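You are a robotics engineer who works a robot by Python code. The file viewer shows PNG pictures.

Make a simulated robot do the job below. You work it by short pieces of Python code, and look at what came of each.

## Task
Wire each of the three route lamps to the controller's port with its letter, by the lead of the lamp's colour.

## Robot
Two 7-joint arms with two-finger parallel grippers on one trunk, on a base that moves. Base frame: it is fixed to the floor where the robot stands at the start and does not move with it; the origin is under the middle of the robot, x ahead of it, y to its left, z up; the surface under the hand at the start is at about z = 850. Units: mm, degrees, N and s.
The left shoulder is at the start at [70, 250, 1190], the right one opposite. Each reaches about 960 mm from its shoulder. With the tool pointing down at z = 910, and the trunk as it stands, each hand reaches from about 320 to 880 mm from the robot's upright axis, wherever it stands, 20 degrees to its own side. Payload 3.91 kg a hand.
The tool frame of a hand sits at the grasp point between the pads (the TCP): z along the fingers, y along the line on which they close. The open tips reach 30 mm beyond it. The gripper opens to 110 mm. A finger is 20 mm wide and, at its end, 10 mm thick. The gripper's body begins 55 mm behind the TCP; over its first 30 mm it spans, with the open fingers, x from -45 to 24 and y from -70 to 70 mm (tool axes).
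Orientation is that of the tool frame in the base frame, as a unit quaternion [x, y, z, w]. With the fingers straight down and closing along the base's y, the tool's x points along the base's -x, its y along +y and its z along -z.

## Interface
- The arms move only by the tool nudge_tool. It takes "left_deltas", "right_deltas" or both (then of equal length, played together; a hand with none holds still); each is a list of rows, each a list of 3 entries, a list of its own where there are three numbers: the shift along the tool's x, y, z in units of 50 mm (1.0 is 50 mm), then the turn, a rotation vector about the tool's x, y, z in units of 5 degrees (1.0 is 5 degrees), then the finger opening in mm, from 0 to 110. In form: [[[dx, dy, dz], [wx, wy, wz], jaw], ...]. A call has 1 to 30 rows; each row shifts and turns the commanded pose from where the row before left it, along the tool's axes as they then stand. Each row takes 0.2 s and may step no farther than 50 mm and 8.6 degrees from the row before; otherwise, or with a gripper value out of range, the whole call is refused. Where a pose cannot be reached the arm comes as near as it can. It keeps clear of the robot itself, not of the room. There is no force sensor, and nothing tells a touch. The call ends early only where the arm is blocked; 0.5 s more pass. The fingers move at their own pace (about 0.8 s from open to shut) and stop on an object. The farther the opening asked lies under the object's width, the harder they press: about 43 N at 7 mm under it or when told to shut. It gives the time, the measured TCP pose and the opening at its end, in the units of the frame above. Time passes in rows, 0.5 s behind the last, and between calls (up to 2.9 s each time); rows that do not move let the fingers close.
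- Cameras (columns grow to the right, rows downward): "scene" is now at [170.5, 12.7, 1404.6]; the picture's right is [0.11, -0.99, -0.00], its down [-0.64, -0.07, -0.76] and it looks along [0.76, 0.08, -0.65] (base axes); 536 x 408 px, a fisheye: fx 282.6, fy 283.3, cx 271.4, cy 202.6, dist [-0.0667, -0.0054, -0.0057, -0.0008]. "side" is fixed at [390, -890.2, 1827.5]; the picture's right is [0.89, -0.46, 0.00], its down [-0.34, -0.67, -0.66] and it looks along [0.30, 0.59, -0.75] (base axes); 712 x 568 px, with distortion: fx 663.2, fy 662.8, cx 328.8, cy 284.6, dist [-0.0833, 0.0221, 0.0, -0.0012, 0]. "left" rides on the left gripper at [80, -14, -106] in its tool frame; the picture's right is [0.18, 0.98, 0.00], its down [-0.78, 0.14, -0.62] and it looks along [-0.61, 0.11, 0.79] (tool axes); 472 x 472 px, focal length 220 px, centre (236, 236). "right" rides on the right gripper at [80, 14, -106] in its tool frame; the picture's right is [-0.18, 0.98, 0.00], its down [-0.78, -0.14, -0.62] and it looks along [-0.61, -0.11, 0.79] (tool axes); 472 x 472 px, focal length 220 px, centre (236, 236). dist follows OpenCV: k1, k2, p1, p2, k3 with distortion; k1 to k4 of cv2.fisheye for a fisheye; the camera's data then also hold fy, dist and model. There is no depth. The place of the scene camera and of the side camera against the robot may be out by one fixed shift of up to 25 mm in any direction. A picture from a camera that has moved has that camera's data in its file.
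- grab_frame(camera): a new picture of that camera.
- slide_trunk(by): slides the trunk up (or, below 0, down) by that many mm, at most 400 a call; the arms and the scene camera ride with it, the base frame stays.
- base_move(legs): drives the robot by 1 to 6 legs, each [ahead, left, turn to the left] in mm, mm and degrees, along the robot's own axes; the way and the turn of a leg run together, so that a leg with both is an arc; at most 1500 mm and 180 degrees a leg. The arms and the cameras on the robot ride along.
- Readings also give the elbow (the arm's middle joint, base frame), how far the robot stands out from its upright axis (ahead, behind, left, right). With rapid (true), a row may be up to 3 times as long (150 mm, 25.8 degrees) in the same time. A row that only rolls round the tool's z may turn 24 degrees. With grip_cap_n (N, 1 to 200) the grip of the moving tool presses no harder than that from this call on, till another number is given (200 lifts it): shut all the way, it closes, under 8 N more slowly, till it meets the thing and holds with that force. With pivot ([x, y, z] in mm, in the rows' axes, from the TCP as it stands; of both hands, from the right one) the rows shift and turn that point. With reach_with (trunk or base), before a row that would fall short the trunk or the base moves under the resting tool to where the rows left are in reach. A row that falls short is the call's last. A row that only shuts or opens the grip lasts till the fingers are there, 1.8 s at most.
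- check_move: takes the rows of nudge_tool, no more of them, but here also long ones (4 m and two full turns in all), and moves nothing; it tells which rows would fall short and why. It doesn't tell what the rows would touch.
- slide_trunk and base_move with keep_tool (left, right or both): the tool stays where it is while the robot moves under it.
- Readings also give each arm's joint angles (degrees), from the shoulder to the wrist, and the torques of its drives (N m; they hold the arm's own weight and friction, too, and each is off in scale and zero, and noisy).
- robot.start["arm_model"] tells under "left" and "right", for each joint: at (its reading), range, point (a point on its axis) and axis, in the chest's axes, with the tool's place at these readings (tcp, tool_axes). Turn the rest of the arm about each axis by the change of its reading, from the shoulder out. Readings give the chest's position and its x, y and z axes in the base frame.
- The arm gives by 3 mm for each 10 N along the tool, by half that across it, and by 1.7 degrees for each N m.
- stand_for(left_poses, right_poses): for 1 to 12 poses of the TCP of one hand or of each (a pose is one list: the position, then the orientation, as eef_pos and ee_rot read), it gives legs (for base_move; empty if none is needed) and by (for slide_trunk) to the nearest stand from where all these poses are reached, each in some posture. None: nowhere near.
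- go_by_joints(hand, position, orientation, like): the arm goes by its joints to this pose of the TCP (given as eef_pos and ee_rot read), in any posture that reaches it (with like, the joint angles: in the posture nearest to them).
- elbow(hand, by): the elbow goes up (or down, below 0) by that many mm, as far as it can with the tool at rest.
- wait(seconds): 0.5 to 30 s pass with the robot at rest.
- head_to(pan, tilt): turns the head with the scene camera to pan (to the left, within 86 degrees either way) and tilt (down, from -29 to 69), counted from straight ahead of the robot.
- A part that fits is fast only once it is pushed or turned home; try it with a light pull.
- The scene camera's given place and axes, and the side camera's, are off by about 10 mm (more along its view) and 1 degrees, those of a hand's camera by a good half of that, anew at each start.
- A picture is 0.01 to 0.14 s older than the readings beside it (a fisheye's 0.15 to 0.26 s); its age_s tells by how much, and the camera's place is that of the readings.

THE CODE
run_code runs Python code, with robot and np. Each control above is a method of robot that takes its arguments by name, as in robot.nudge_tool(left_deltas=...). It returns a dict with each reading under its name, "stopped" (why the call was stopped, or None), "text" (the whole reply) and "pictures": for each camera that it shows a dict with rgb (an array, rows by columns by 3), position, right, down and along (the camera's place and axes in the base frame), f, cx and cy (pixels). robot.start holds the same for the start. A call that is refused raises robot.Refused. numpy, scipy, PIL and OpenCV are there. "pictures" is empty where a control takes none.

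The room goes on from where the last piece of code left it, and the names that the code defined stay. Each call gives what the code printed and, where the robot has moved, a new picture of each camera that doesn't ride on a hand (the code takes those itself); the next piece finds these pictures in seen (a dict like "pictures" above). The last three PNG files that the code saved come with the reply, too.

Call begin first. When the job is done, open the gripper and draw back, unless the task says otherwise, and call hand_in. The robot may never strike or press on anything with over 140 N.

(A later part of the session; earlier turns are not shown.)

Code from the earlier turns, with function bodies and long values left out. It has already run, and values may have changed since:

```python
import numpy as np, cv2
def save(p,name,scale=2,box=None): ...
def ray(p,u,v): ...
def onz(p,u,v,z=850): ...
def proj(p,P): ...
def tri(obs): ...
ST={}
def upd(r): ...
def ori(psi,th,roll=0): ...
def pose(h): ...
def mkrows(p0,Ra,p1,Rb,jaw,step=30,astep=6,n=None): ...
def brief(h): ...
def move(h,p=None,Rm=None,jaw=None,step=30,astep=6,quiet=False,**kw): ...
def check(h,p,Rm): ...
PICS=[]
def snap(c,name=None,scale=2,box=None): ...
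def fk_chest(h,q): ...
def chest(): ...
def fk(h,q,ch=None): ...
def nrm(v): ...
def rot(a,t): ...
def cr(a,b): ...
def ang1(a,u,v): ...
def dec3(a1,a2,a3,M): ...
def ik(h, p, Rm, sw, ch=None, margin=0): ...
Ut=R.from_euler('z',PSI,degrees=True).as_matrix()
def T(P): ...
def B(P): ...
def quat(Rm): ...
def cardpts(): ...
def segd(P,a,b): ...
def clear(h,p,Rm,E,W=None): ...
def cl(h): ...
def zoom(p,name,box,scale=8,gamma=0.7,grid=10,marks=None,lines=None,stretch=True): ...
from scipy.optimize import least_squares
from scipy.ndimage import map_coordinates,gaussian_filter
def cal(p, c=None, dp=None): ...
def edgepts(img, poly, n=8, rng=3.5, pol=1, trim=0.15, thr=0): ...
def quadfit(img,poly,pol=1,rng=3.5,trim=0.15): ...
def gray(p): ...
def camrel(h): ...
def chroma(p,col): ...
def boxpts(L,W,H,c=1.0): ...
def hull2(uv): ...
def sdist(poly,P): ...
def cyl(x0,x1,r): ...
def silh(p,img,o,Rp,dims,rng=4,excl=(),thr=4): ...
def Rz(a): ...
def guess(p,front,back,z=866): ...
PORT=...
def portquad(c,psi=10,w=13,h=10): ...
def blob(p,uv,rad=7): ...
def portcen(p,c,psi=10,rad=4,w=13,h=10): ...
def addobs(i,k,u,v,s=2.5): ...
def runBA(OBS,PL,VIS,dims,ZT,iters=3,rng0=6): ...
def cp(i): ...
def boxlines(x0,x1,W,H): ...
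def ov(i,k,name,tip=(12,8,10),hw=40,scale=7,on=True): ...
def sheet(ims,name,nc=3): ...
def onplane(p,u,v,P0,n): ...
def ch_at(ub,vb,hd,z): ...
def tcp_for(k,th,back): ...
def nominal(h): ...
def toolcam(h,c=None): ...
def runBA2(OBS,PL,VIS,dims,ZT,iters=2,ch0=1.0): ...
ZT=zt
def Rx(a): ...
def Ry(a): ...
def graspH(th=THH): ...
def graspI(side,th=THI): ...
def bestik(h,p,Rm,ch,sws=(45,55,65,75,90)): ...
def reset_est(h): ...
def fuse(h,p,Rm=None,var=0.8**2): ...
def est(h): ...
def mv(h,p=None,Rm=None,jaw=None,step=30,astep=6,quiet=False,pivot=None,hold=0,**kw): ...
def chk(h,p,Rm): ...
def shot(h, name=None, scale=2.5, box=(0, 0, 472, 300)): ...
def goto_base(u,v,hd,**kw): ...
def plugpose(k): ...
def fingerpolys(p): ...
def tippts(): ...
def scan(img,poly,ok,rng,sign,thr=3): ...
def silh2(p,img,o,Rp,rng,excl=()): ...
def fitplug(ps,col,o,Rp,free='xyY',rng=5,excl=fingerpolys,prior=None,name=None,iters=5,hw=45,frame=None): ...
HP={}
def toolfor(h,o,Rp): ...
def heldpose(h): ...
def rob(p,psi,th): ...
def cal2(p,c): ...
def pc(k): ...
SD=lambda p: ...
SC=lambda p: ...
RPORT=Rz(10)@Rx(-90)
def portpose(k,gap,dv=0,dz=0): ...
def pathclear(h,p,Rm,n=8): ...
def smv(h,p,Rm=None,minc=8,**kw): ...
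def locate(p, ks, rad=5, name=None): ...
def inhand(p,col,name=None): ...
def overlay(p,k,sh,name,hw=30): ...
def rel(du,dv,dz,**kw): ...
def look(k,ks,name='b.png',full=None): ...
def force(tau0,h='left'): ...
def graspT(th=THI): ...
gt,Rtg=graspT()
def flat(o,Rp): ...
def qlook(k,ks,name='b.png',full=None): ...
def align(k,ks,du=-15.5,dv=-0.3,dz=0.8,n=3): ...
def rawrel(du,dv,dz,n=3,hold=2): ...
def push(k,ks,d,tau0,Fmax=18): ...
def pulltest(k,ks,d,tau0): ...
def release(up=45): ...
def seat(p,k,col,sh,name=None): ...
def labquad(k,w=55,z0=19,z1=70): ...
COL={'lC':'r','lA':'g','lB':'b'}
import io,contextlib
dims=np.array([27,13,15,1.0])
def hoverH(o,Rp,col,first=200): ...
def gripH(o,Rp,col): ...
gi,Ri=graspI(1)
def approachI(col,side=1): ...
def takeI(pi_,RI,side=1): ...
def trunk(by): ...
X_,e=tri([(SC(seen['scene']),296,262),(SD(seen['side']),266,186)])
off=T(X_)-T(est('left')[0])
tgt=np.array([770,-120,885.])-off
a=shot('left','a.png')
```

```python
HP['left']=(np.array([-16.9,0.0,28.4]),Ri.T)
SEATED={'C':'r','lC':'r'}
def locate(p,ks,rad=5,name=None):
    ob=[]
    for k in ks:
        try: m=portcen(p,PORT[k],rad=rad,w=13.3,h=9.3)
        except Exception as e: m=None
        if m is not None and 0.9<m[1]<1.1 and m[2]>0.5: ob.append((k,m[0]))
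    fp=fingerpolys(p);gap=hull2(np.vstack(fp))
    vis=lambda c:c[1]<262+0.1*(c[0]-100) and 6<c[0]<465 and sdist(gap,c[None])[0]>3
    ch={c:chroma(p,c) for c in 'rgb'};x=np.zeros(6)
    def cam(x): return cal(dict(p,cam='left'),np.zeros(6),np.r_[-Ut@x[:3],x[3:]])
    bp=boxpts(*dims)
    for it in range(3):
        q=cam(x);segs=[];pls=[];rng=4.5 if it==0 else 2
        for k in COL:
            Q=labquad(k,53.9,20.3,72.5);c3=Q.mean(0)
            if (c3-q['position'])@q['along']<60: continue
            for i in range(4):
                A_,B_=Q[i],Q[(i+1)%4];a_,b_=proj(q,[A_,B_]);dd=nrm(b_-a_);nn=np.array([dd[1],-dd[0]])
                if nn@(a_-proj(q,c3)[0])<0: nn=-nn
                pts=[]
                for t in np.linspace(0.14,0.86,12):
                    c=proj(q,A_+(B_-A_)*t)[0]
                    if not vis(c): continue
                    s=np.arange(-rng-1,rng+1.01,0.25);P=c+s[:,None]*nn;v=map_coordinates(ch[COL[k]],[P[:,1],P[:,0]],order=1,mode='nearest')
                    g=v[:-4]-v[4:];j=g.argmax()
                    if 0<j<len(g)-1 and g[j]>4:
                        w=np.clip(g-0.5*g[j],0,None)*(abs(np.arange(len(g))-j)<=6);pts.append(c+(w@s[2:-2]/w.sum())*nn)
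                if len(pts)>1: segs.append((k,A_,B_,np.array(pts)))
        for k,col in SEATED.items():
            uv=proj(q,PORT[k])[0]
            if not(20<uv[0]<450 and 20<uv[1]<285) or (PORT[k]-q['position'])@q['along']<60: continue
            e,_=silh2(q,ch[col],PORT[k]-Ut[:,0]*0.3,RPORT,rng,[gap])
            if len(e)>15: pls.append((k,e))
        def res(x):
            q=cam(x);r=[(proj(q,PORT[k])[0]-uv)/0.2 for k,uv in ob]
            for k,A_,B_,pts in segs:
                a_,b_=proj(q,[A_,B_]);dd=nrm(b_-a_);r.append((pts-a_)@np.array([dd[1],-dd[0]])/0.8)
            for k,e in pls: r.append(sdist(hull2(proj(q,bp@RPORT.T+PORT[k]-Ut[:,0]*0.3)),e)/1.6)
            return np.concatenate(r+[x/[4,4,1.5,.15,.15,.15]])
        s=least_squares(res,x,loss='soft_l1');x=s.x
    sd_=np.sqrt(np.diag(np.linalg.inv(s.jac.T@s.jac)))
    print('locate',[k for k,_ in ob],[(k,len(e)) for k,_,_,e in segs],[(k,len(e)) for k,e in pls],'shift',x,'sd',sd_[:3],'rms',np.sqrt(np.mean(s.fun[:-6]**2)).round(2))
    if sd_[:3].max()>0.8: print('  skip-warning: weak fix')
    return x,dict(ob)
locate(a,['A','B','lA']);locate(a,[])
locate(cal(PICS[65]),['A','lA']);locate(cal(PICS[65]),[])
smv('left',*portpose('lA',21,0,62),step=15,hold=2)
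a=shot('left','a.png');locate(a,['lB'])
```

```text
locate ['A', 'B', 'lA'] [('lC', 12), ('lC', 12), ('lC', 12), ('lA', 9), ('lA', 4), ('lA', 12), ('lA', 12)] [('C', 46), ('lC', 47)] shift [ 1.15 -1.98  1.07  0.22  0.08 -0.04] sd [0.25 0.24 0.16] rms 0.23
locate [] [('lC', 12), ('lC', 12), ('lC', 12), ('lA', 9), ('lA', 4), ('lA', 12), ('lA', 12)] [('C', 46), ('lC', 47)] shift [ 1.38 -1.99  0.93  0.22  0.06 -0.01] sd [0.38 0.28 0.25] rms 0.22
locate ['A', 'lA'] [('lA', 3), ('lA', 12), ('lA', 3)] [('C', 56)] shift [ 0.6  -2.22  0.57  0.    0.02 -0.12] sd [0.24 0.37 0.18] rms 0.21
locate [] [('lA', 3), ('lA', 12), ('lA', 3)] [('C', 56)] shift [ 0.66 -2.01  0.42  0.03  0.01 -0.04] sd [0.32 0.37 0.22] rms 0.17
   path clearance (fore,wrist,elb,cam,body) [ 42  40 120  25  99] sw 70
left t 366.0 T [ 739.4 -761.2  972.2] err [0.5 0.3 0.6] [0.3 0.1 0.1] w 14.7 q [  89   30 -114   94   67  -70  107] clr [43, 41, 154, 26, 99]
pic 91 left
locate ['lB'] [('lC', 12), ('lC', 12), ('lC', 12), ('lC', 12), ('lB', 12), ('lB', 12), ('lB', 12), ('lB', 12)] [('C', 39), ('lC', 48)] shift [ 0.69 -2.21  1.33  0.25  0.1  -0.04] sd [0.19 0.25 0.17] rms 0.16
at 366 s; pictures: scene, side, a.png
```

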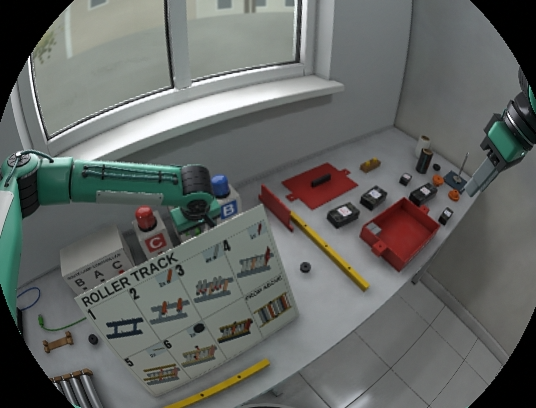

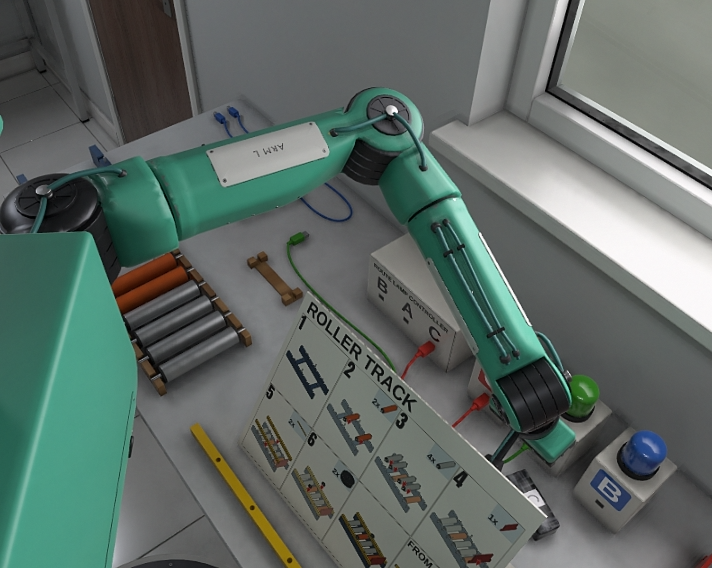

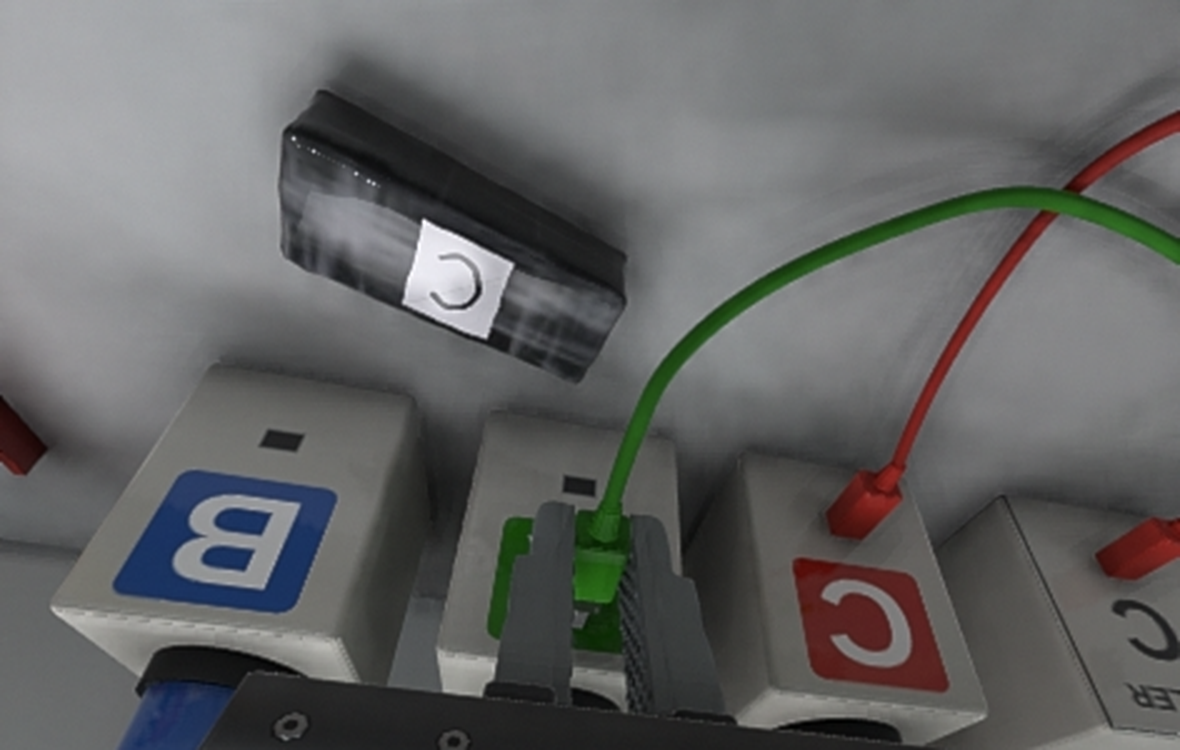

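```python
def lc(i,ks):
    p=cal(PICS[i])
    with contextlib.redirect_stdout(io.StringIO()): x,_=locate(p,ks)
    return cal(dict(p,cam='left'),np.zeros(6),np.r_[-Ut@x[:3],x[3:]])
c91,c90,c80=lc(91,['lB']),lc(90,['A','B','lA']),lc(80,['A','lA'])
S_=SEATED;SEATED={'C':'r'};c64,c65=lc(64,['A','lA']),lc(65,['A','lA']);SEATED=S_
for nm,ob in(('far corner',[(c91,580,381),(c90,88,287),(c80,228,263),(c64,232,329),(c65,165,432)]),('near corner',[(c91,622,300),(c80,222,148),(c64,228,235),(c65,152,335)]),('label',[(c91,488,338),(c80,80,195),(c64,95,274)])):
    X_,e=tri([(p,(u+.5)/2.5-.5,(v+.5)/2.5-.5) for p,u,v in ob]);print(nm,T(X_),e)
print([T(onz(c91,u/2.5,v/2.5,X_[2])).round() for u,v in((285,258),(285,130))])
for gap in(21,16,14,0):
    p,Rm=portpose('lA',gap);print(gap,[T(p+Rm@[x,y,30]).round(1) for x in(10,-10) for y in(-17.5,)])
```

```text
far corner [ 744.96 -768.    878.38] [0.5, 0.7, 0.4, 0.5, 0.1]
near corner [ 715.78 -759.5   874.93] [0.5, 0.2, 0.3, 0.3]
label [ 731.76 -799.75  881.55] [0.1, 0.1, 0.1]
[array([ 718., -858.,  882.]), array([ 686., -849.,  882.])]
21 [array([ 739.7, -778.8,  878. ]), array([ 758.5, -778.8,  884.8])]
16 [array([ 744.7, -778.8,  878. ]), array([ 763.5, -778.8,  884.8])]
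14 [array([ 746.7, -778.8,  878. ]), array([ 765.5, -778.8,  884.8])]
0 [array([ 760.7, -778.8,  878. ]), array([ 779.5, -778.8,  884.8])]
at 366 s; pictures: none, as the robot has not moved
```

```python
smv('left',*portpose('lA',17,-2,25),step=12,hold=1)
a=shot('left');sh,_=locate(a,['lB'])
smv('left',*portpose('lA',16-sh[0],sh[1],7+sh[2]),step=6,hold=2)
d=look('lA',['lB'],'a.png')
d=align('lA',['lB'],du=-14.3,dv=-0.1,dz=5)
d=look('lA',['lB'],'b.png','c.png')
```

```text
path clearance (fore,wrist,elb,cam,body) [40 38 87 19 99] sw 75
left t 367.5 T [ 742.6 -763.7  934. ] err [-0.2 -0.5 -0.6] [0.3 0.1 0.1] w 14.7 q [  87   28 -116   91   65  -67  107] clr [42, 40, 136, 18, 103]
pic 92 left
locate ['lB'] [('lC', 7), ('lC', 12), ('lC', 7), ('lB', 8), ('lB', 12), ('lB', 8)] [('lC', 52)] shift [ 0.65 -2.45  0.76  0.2   0.03 -0.13] sd [0.16 0.33 0.19] rms 0.21
   path clearance (fore,wrist,elb,cam,body) [ 42  40  92  16 100] sw 70
left t 368.6 T [ 744.6 -763.5  916.7] err [ 0.1  0.3 -0.7] [-0.5 -0.2 -0.1] w 14.7 q [  85   28 -116   89   64  -66  108] clr [47, 45, 131, 16, 100]
pic 93 left
locate ['lB'] [('lC', 2), ('lC', 12), ('lC', 2), ('lB', 4), ('lB', 12), ('lB', 4)] [('lC', 57)] shift [-0.32 -2.   -0.09  0.04  0.   -0.04] sd [0.21 0.29 0.17] rms 0.28
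plug face minus port (u,v,z) [-15.19  -0.64   7.6 ] turn [-0.23 -0.02 -0.04]
align [-14.74  -0.33   4.54]
align [-14.78  -0.21   4.48]
align [-14.11  -0.09   4.92]
pic 98 left
locate ['lB'] [('lC', 2), ('lC', 12), ('lB', 3), ('lB', 12), ('lB', 3)] [('lC', 57)] shift [ 0.61 -2.5   0.66  0.13  0.03 -0.06] sd [0.24 0.32 0.17] rms 0.28
plug face minus port (u,v,z) [-14.11  -0.09   4.93] turn [-0.26 -0.07 -0.08]
at 371 s; pictures: scene, side, a.png, c.png, b.png
```

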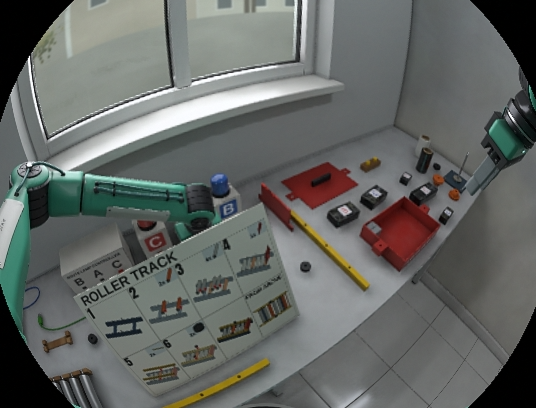

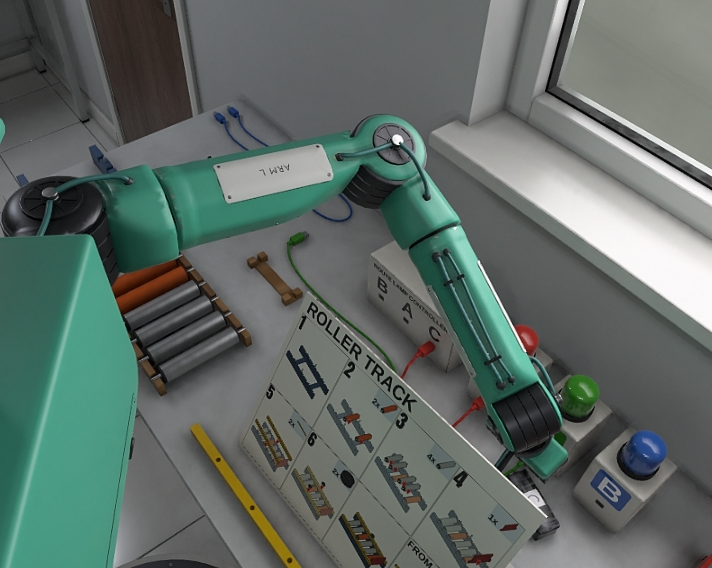

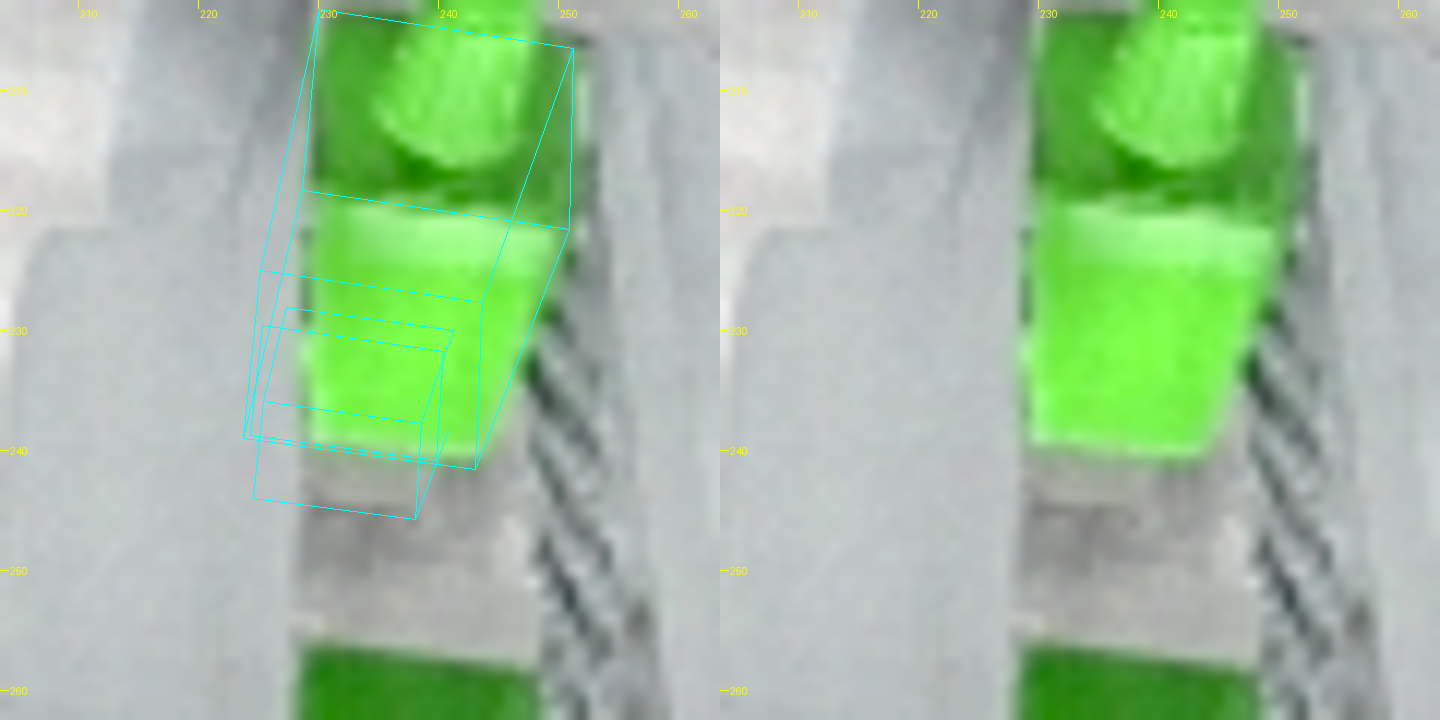

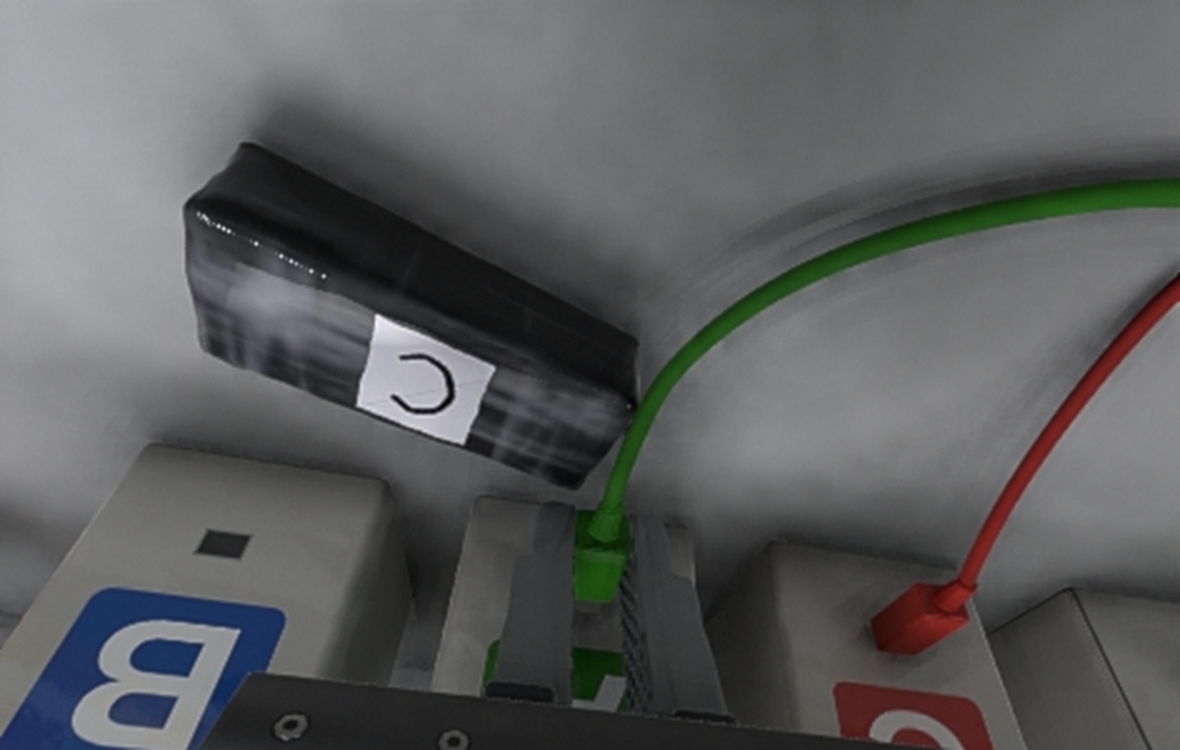

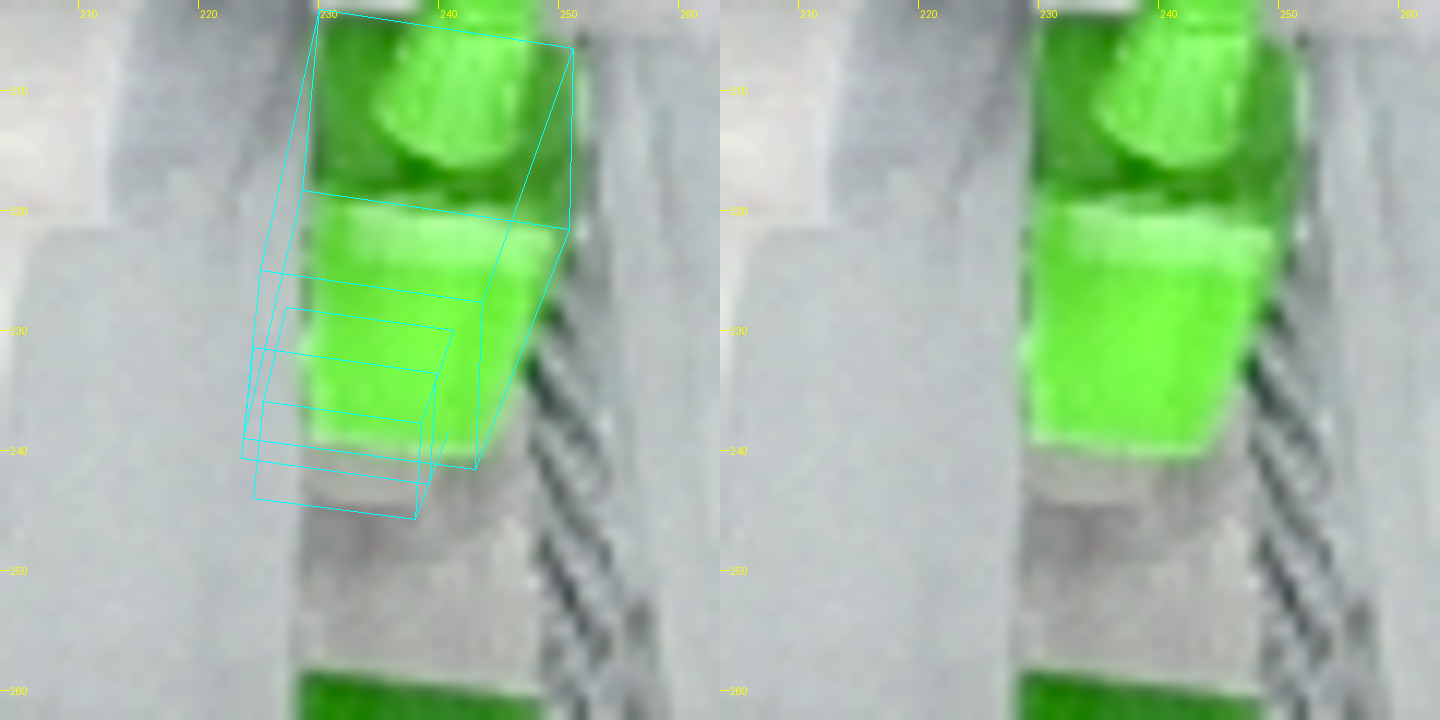

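```python
d=align('lA',['lB'],du=-13.8,dv=-0.1,dz=0.2)
tau0=np.array(ST['left_joint torques'])
```

```text
align [-13.48   0.56   0.68]
align [-13.86  -0.11   0.5 ]
at 372 s; pictures: scene, side, b.png
```

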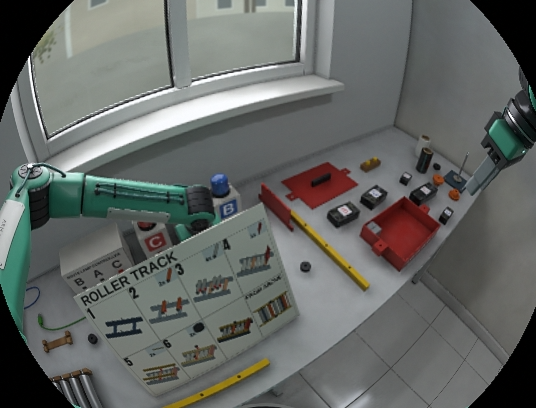

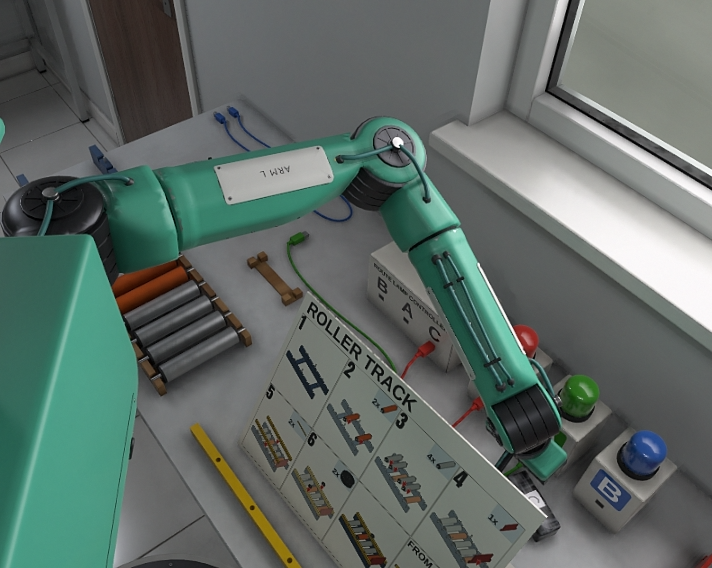

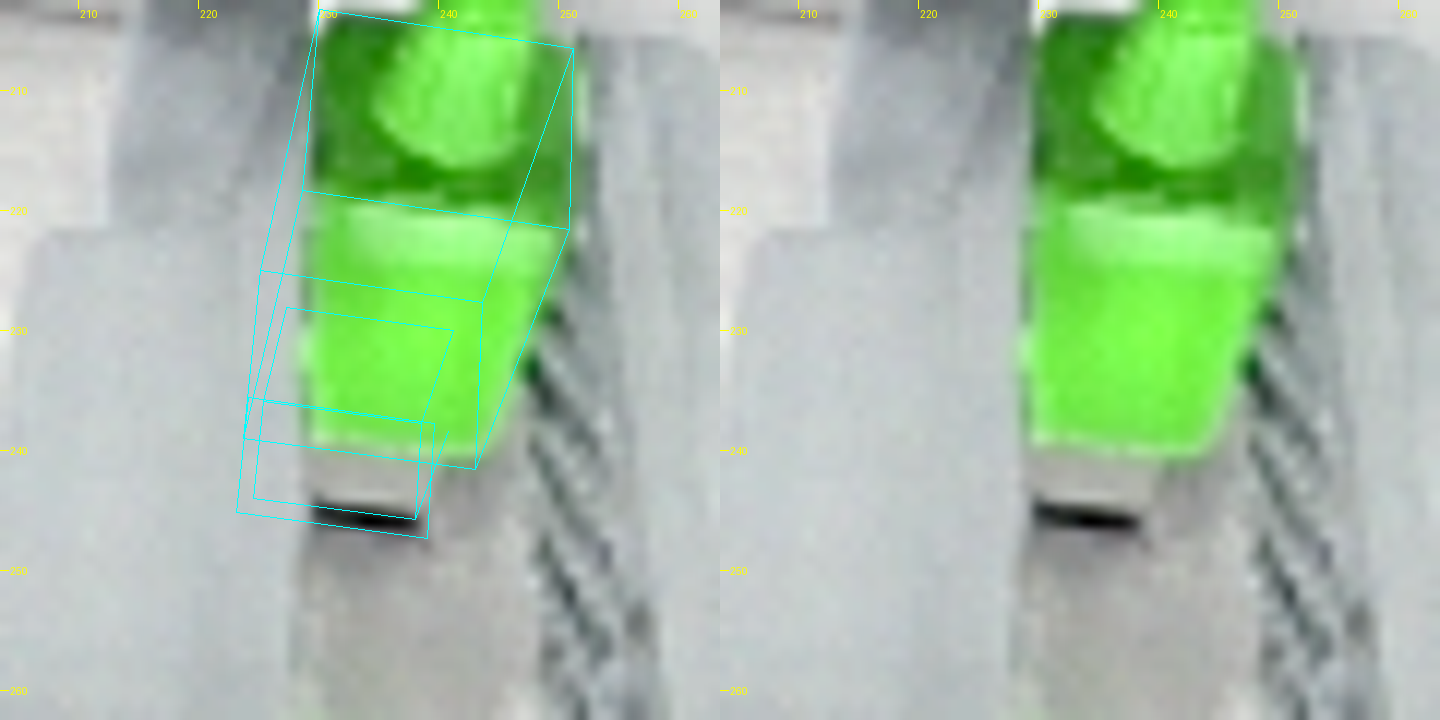

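```python
rawrel(0,-0.7,-0.3,n=1);d=qlook('lA',['lB'],'a.png');print(d)
tau0=np.array(ST['left_joint torques'])
d=push('lA',['lB'],d,tau0)
```

```text
[-13.85  -0.19   0.51]
d [-11.55  -1.13   0.83] step 2.3 F [ 0.6  0.1 -0.2]
d [-9.83 -0.86  0.16] step 1.72 F [ 2.2 -0.1  0.4]
d [-7.99 -0.78  0.17] step 1.84 F [ 4.9 -0.4 -0.2]
d [-5.44 -0.53  0.24] step 2.55 F [4.7 1.5 2.4]
d [-4.67 -0.55  0.29] step 0.78 F [7.8 0.2 1.8]
d [-3.8  -0.67  0.31] step 0.86 F [10.5  0.4  1.7]
d [-0.03 -0.79  0.27] step 3.77 F [ 9.5 -0.8  0. ]
d [ 0.77 -0.85  0.3 ] step 0.79 F [12.9 -1.8  1.1]
d [ 0.82 -0.84  0.29] step 0.05 F [20.3 -1.8 -1.7]
stop force
at 381 s; pictures: scene, side, a.png, b.png
```

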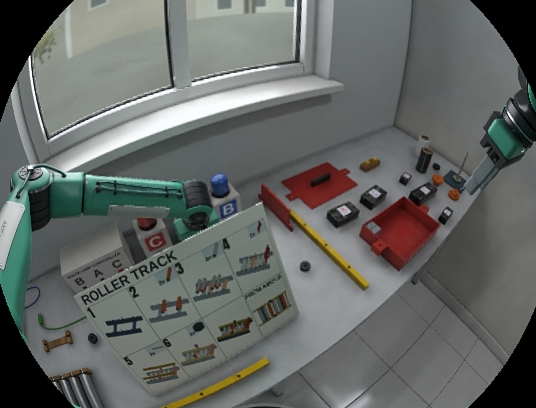

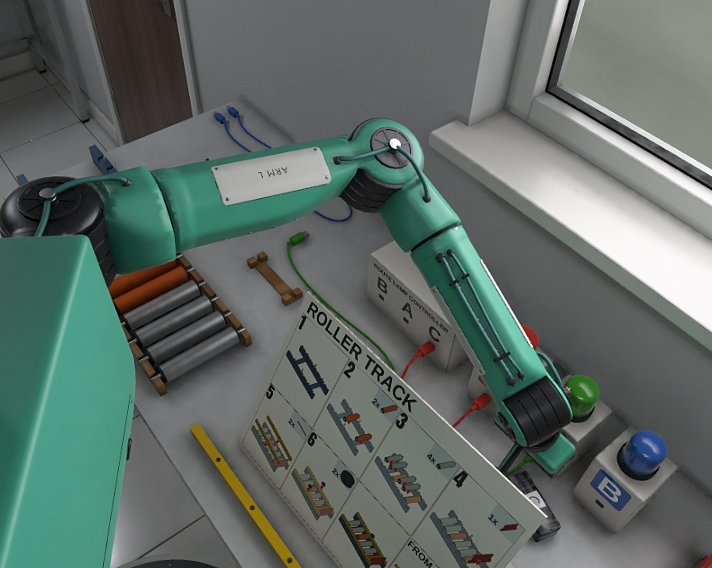

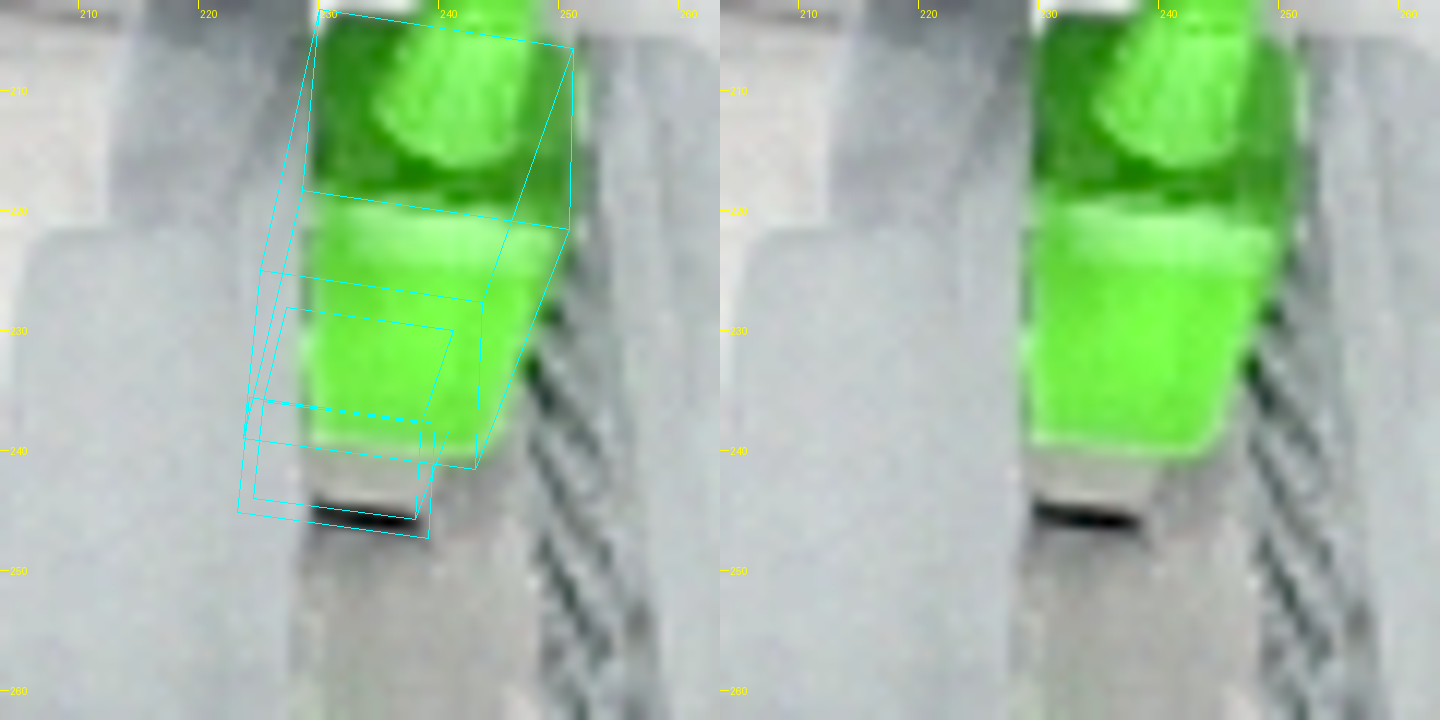

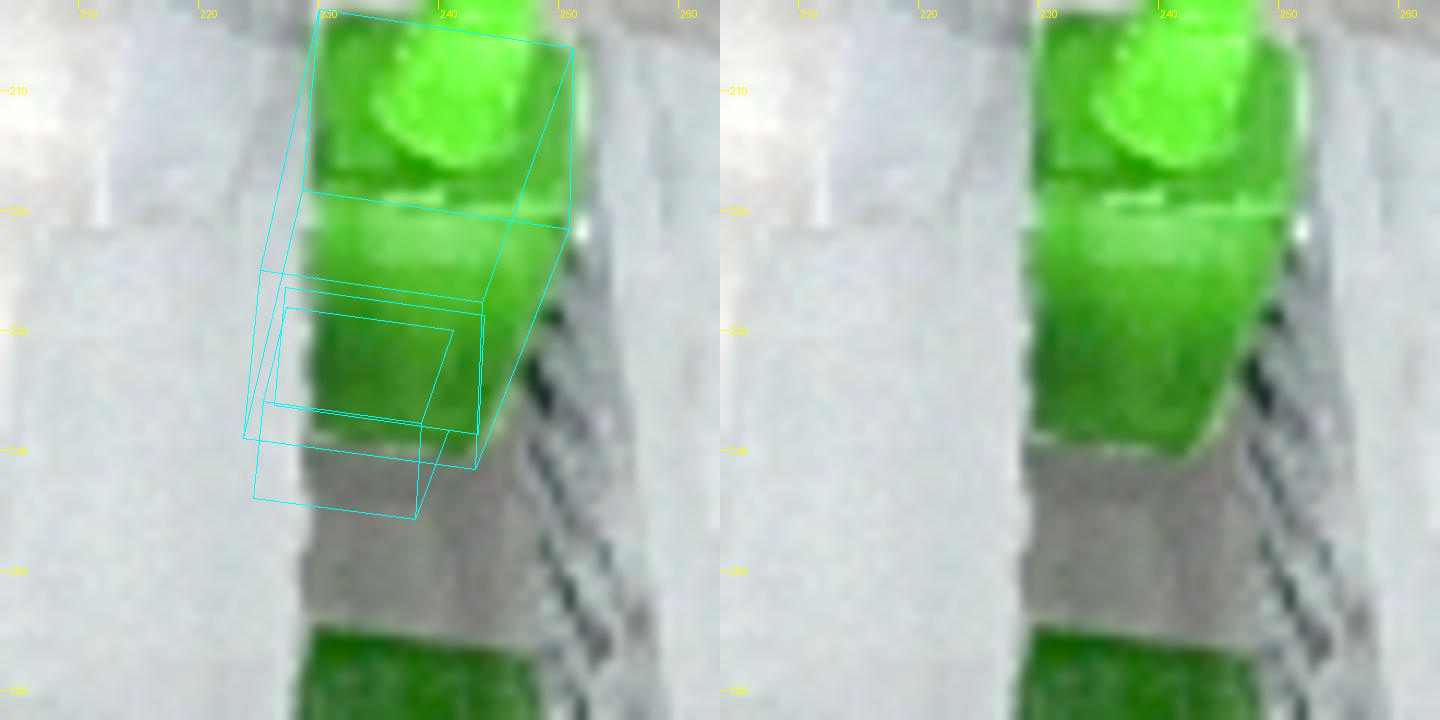

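```python
d=pulltest('lA',['lB'],d,tau0)
release(55)
a=shot('left','a.png');sh,_=locate(a,['lB'])
seat(a,'lA','g',sh,'b.png');seat(a,'lC','r',sh);SEATED['lA']='g'
p,Rm=est('left')
smv('left',B([752,-400,985]),Rm,step=20)
```

```text
pull d [ 0.72 -0.88  0.2 ] F [ 2.  -0.7 -0.2]
pull d [ 0.75 -0.84  0.21] F [-2.3  0.3  2.2]
pull d [ 0.7  -0.84  0.18] F [-7.  -0.1  2.7]
back d [ 0.78 -0.83  0.3 ] F [ 7.5 -0.3  2.3]
rest F [3.6 0.2 0.5]
   path clearance (fore,wrist,elb,cam,body) [ 58  56  89  30 114] sw 70
left t 388.6 T [ 759.  -764.4  965.7] err [ 2.   0.9 -0.4] [0. 0. 0.] w 39.4 q [  89   30 -114   90   67  -68  104] clr [61, 59, 152, 43, 119]
pic 116 left
locate ['lB'] [('lC', 12), ('lC', 12), ('lC', 12), ('lC', 12), ('lB', 12), ('lB', 12), ('lB', 12), ('lB', 12)] [('lC', 54)] shift [-0.3  -3.34  0.57  0.07  0.06 -0.06] sd [0.15 0.23 0.13] rms 0.16
fit xyz [ 0.33 -0.45 -0.06] sd [0.46 0.1  0.45] n [(51, 0)] rms 0.22
fit xyz [-0.21 -0.25  0.08] sd [0.31 0.27 0.31] n [(54, 0)] rms 0.26
   path clearance (fore,wrist,elb,cam,body) [ 60  58 118  41 117] sw 70
left t 393.4 T [ 753.5 -400.   985.9] err [1.5 0.2 0.9] [-0.2 -0.   0. ] w 39.4 q [  94   85 -120  122   54  -63   83] clr [81, 79, 344, 62, 118]
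at 393 s; pictures: scene, side, a.png, b.png
```

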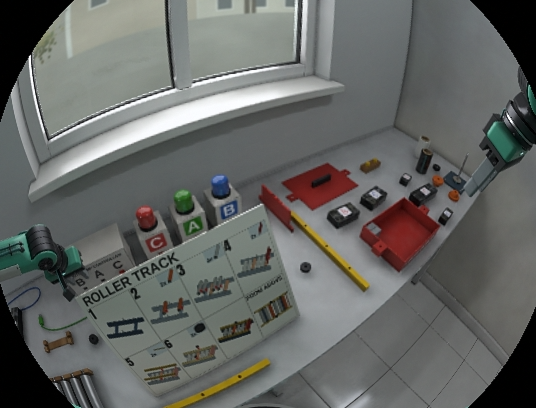

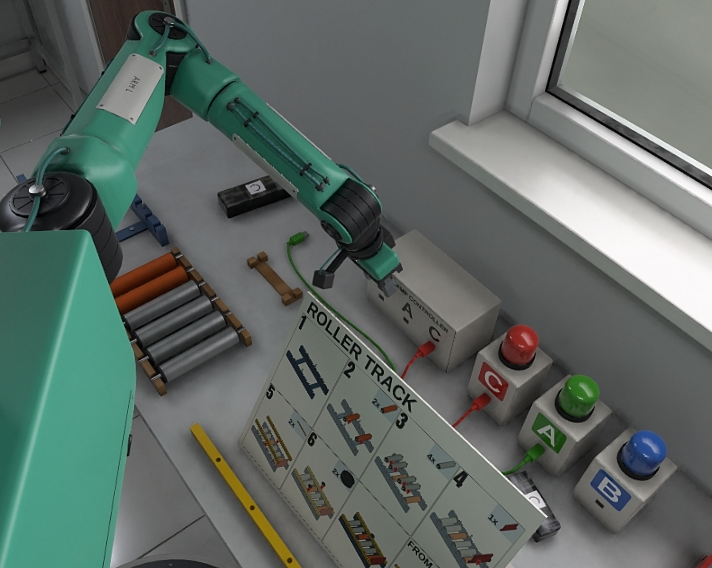

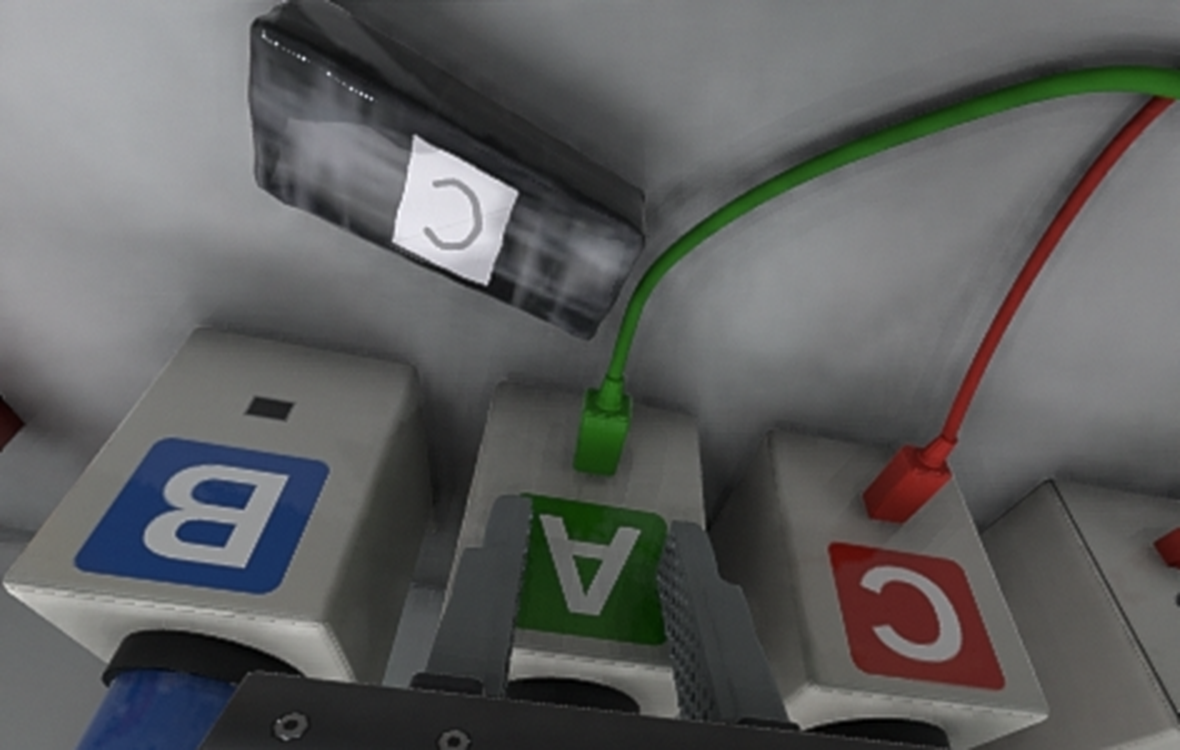

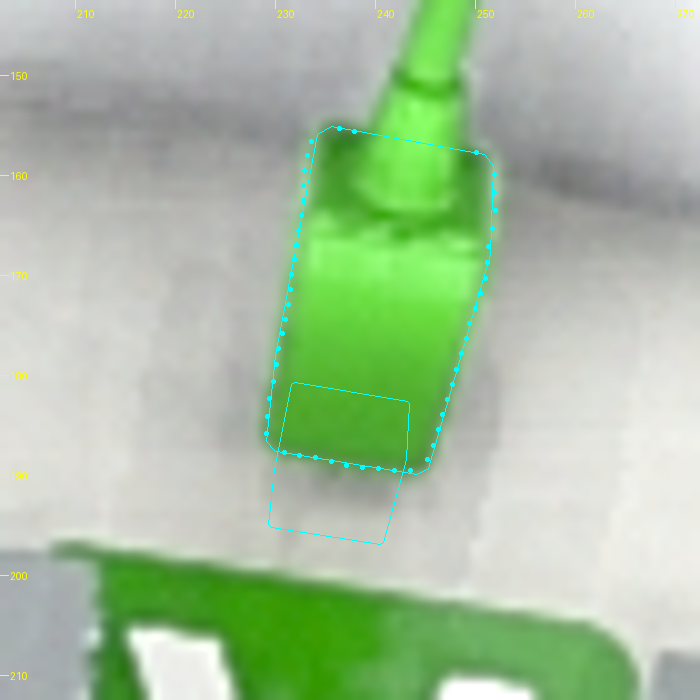

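```python
smv('left',B([740,-330,1030]),ori(0,20),step=20)
goto_base(100,-370,-5,keep_tool='left')
smv('left',B([775,-140,980]),ori(10,15),step=20,hold=2)
a=shot('left','a.png')
smv('left',B([765,-165,965]),ori(-50,15),step=20,hold=2)
b=shot('left','b.png')
```

```text
path clearance (fore,wrist,elb,cam,body) [ 81  79 331  62 100] sw 75
left t 394.9 T [ 740.4 -328.4 1030.2] err [0.1 1.7 0.2] [ 0.  -0.3 -0.1] w 39.4 q [  98  101 -116  126   61  -64   56] clr [136, 125, 406, 103, 104]
base [ 101.24 -369.7 ] -4.9 stopped None chest z 1317.3
   path clearance (fore,wrist,elb,cam,body) [133 122 431  98 101] sw 75
left t 404.8 T [ 775.9 -140.1  980. ] err [0.9 0.1 0. ] [-0.3 -0.2 -0.4] w 39.4 q [  90   63 -114  103   70  -58   63] clr [296, 294, 542, 281, 275]
pic 117 left
   path clearance (fore,wrist,elb,cam,body) [295 293 533 280 267] sw 75
left t 407.2 T [ 764.3 -165.5  965.1] err [-0.6 -0.6  0.1] [-0.   0.4 -0. ] w 39.4 q [  89   63 -114   99   88  -51   -9] clr [315, 304, 539, 359, 267]
pic 118 left
at 407 s; pictures: scene, side, a.png, b.png
```

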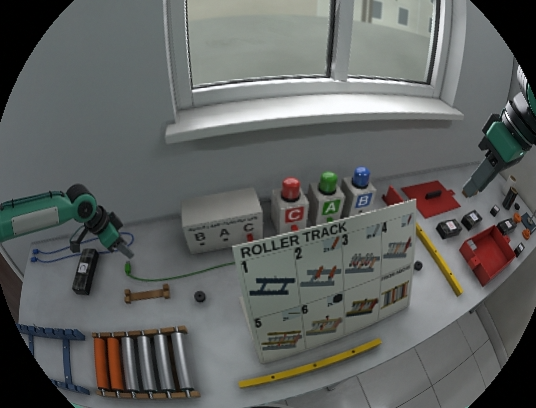

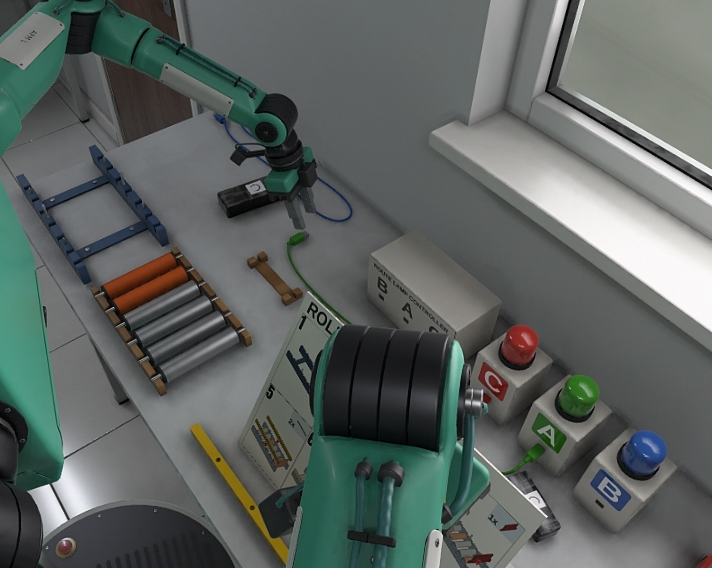

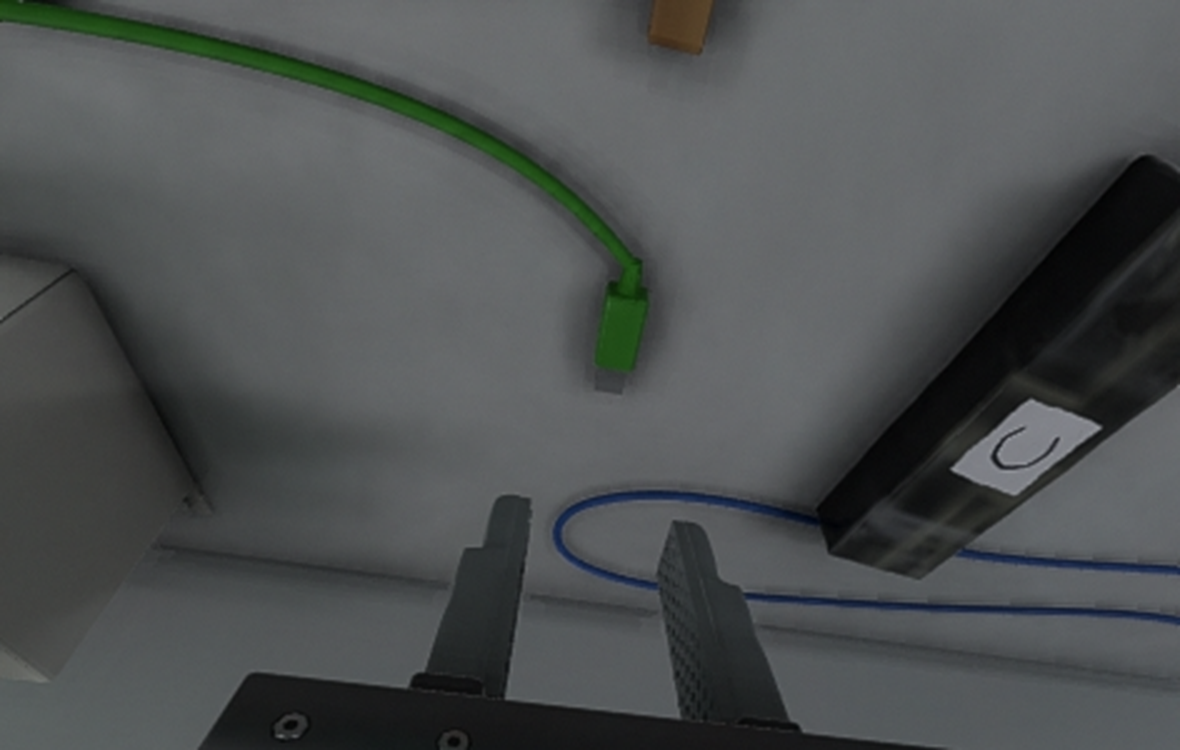

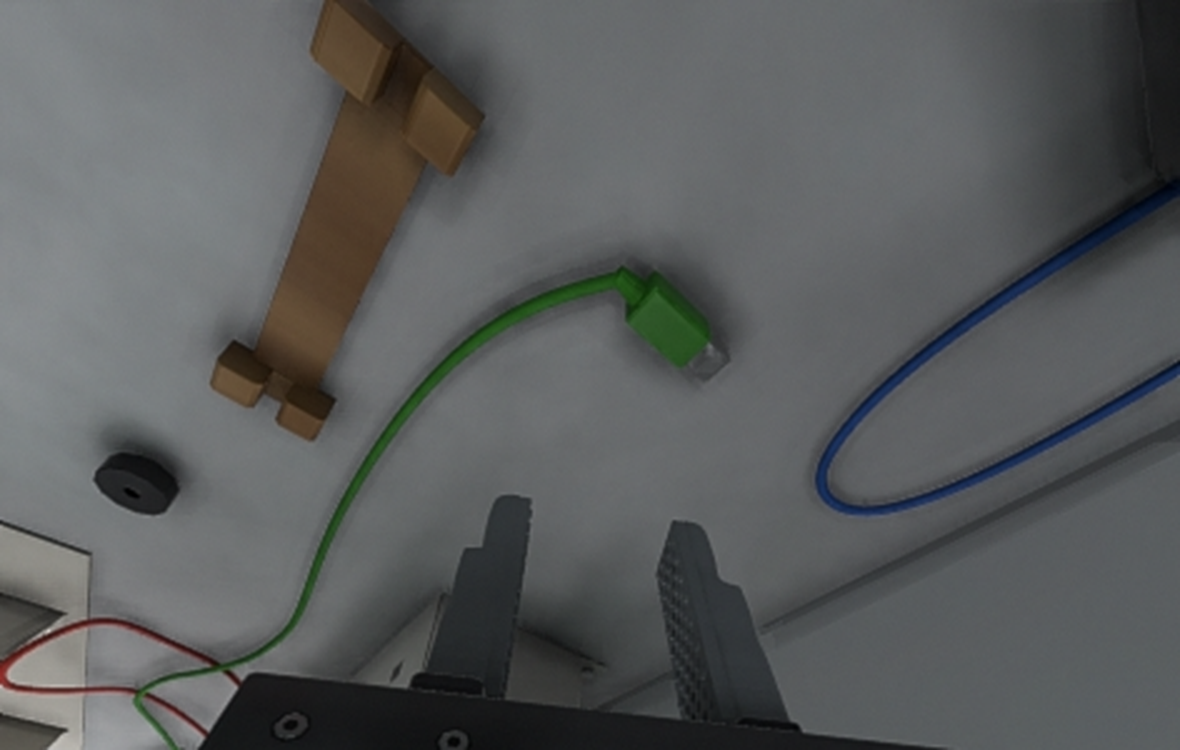

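```python
def whichway(ps,col,f,bk,name='a.png'):
    a=ps[0];f=onz(a,f[0]/2.5,f[1]/2.5,863);bk=onz(a,bk[0]/2.5,bk[1]/2.5,863);yaw=np.degrees(np.arctan2(*(f-bk)[1::-1]));print(T(f),yaw)
    out=[]
    for roll,z in((0,7.5),(-90,6.5)):
        o,Rp=fitplug(ps,col,np.r_[f[:2],ZT+z],Rz(yaw)@Rx(roll),free='xyY')
        out.append(fitplug(ps,col,o,Rp,free='xyzYRQ',prior=[5,5,2,10,20,5],name=name if roll else None,hw=35))
    return out
out=whichway([a,b],'g',(616,368),(628,297));o,Rp=flat(*out[1]);print(T(o))
def hoverT(o,Rp,col):
    pg,Rg=o+Rp@gt,Rp@Rtg
    smv('left',pg+[0,0,50],Rg,jaw=30,step=20,hold=2)
    a=shot('left');o,Rp=fitplug([a],col,o,Rp);pg,Rg=o+Rp@gt,Rp@Rtg
    mv('left',pg+[0,0,16],Rg,step=12,hold=2)
    a=shot('left','c.png');return fitplug([a],col,o,Rp,name='b.png',hw=35)
o,Rp=hoverT(o,Rp,'g')
```

```text
[ 781.8  -136.14  863.  ] 12.902637789097147
fit xyY [ 0.26 -2.01 -3.42] sd [0.13 0.17 0.62] n [(52, 0), (55, 0)] rms 0.91
fit xyzYRQ [-0.81  0.07  1.79 -0.17 -0.4  -0.04] sd [0.22 0.18 0.39 4.5  1.03 4.47] n [(52, 0), (55, 0)] rms 0.85
fit xyY [ 1.   -2.02 -2.87] sd [0.11 0.16 0.57] n [(52, 0), (57, 0)] rms 0.59
fit xyzYRQ [-1.1   0.14  2.12 -0.12  0.61  1.73] sd [0.17 0.13 0.49 0.47 0.87 1.78] n [(53, 0), (57, 0)] rms 0.23
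[ 781.38 -137.97  856.94]
   path clearance (fore,wrist,elb,cam,body) [280 278 532 285 267] sw 75
left t 409.9 T [ 754.4 -136.5  934.1] err [-1.7  1.2  0.9] [ 0.2 -0.1  0.4] w 29.6 q [  84   64 -114  106   56  -54   73] clr [280, 278, 540, 284, 274]
pic 119 left
fit xyY [0.55 0.69 0.07] sd [0.2  0.16 0.57] n [(51, 0)] rms 0.15
left t 411.0 T [ 758.  -137.6  899.1] err [ 1.5  0.  -0.1] [ 0.1 -0.1 -0.2] w 29.6 q [  81   62 -116  103   54  -51   74] clr [284, 282, 530, 293, 285]
pic 120 left
fit xyY [0.16 0.27 0.58] sd [0.2  0.15 0.51] n [(55, 0)] rms 0.26
at 411 s; pictures: scene, side, a.png, c.png, b.png
```

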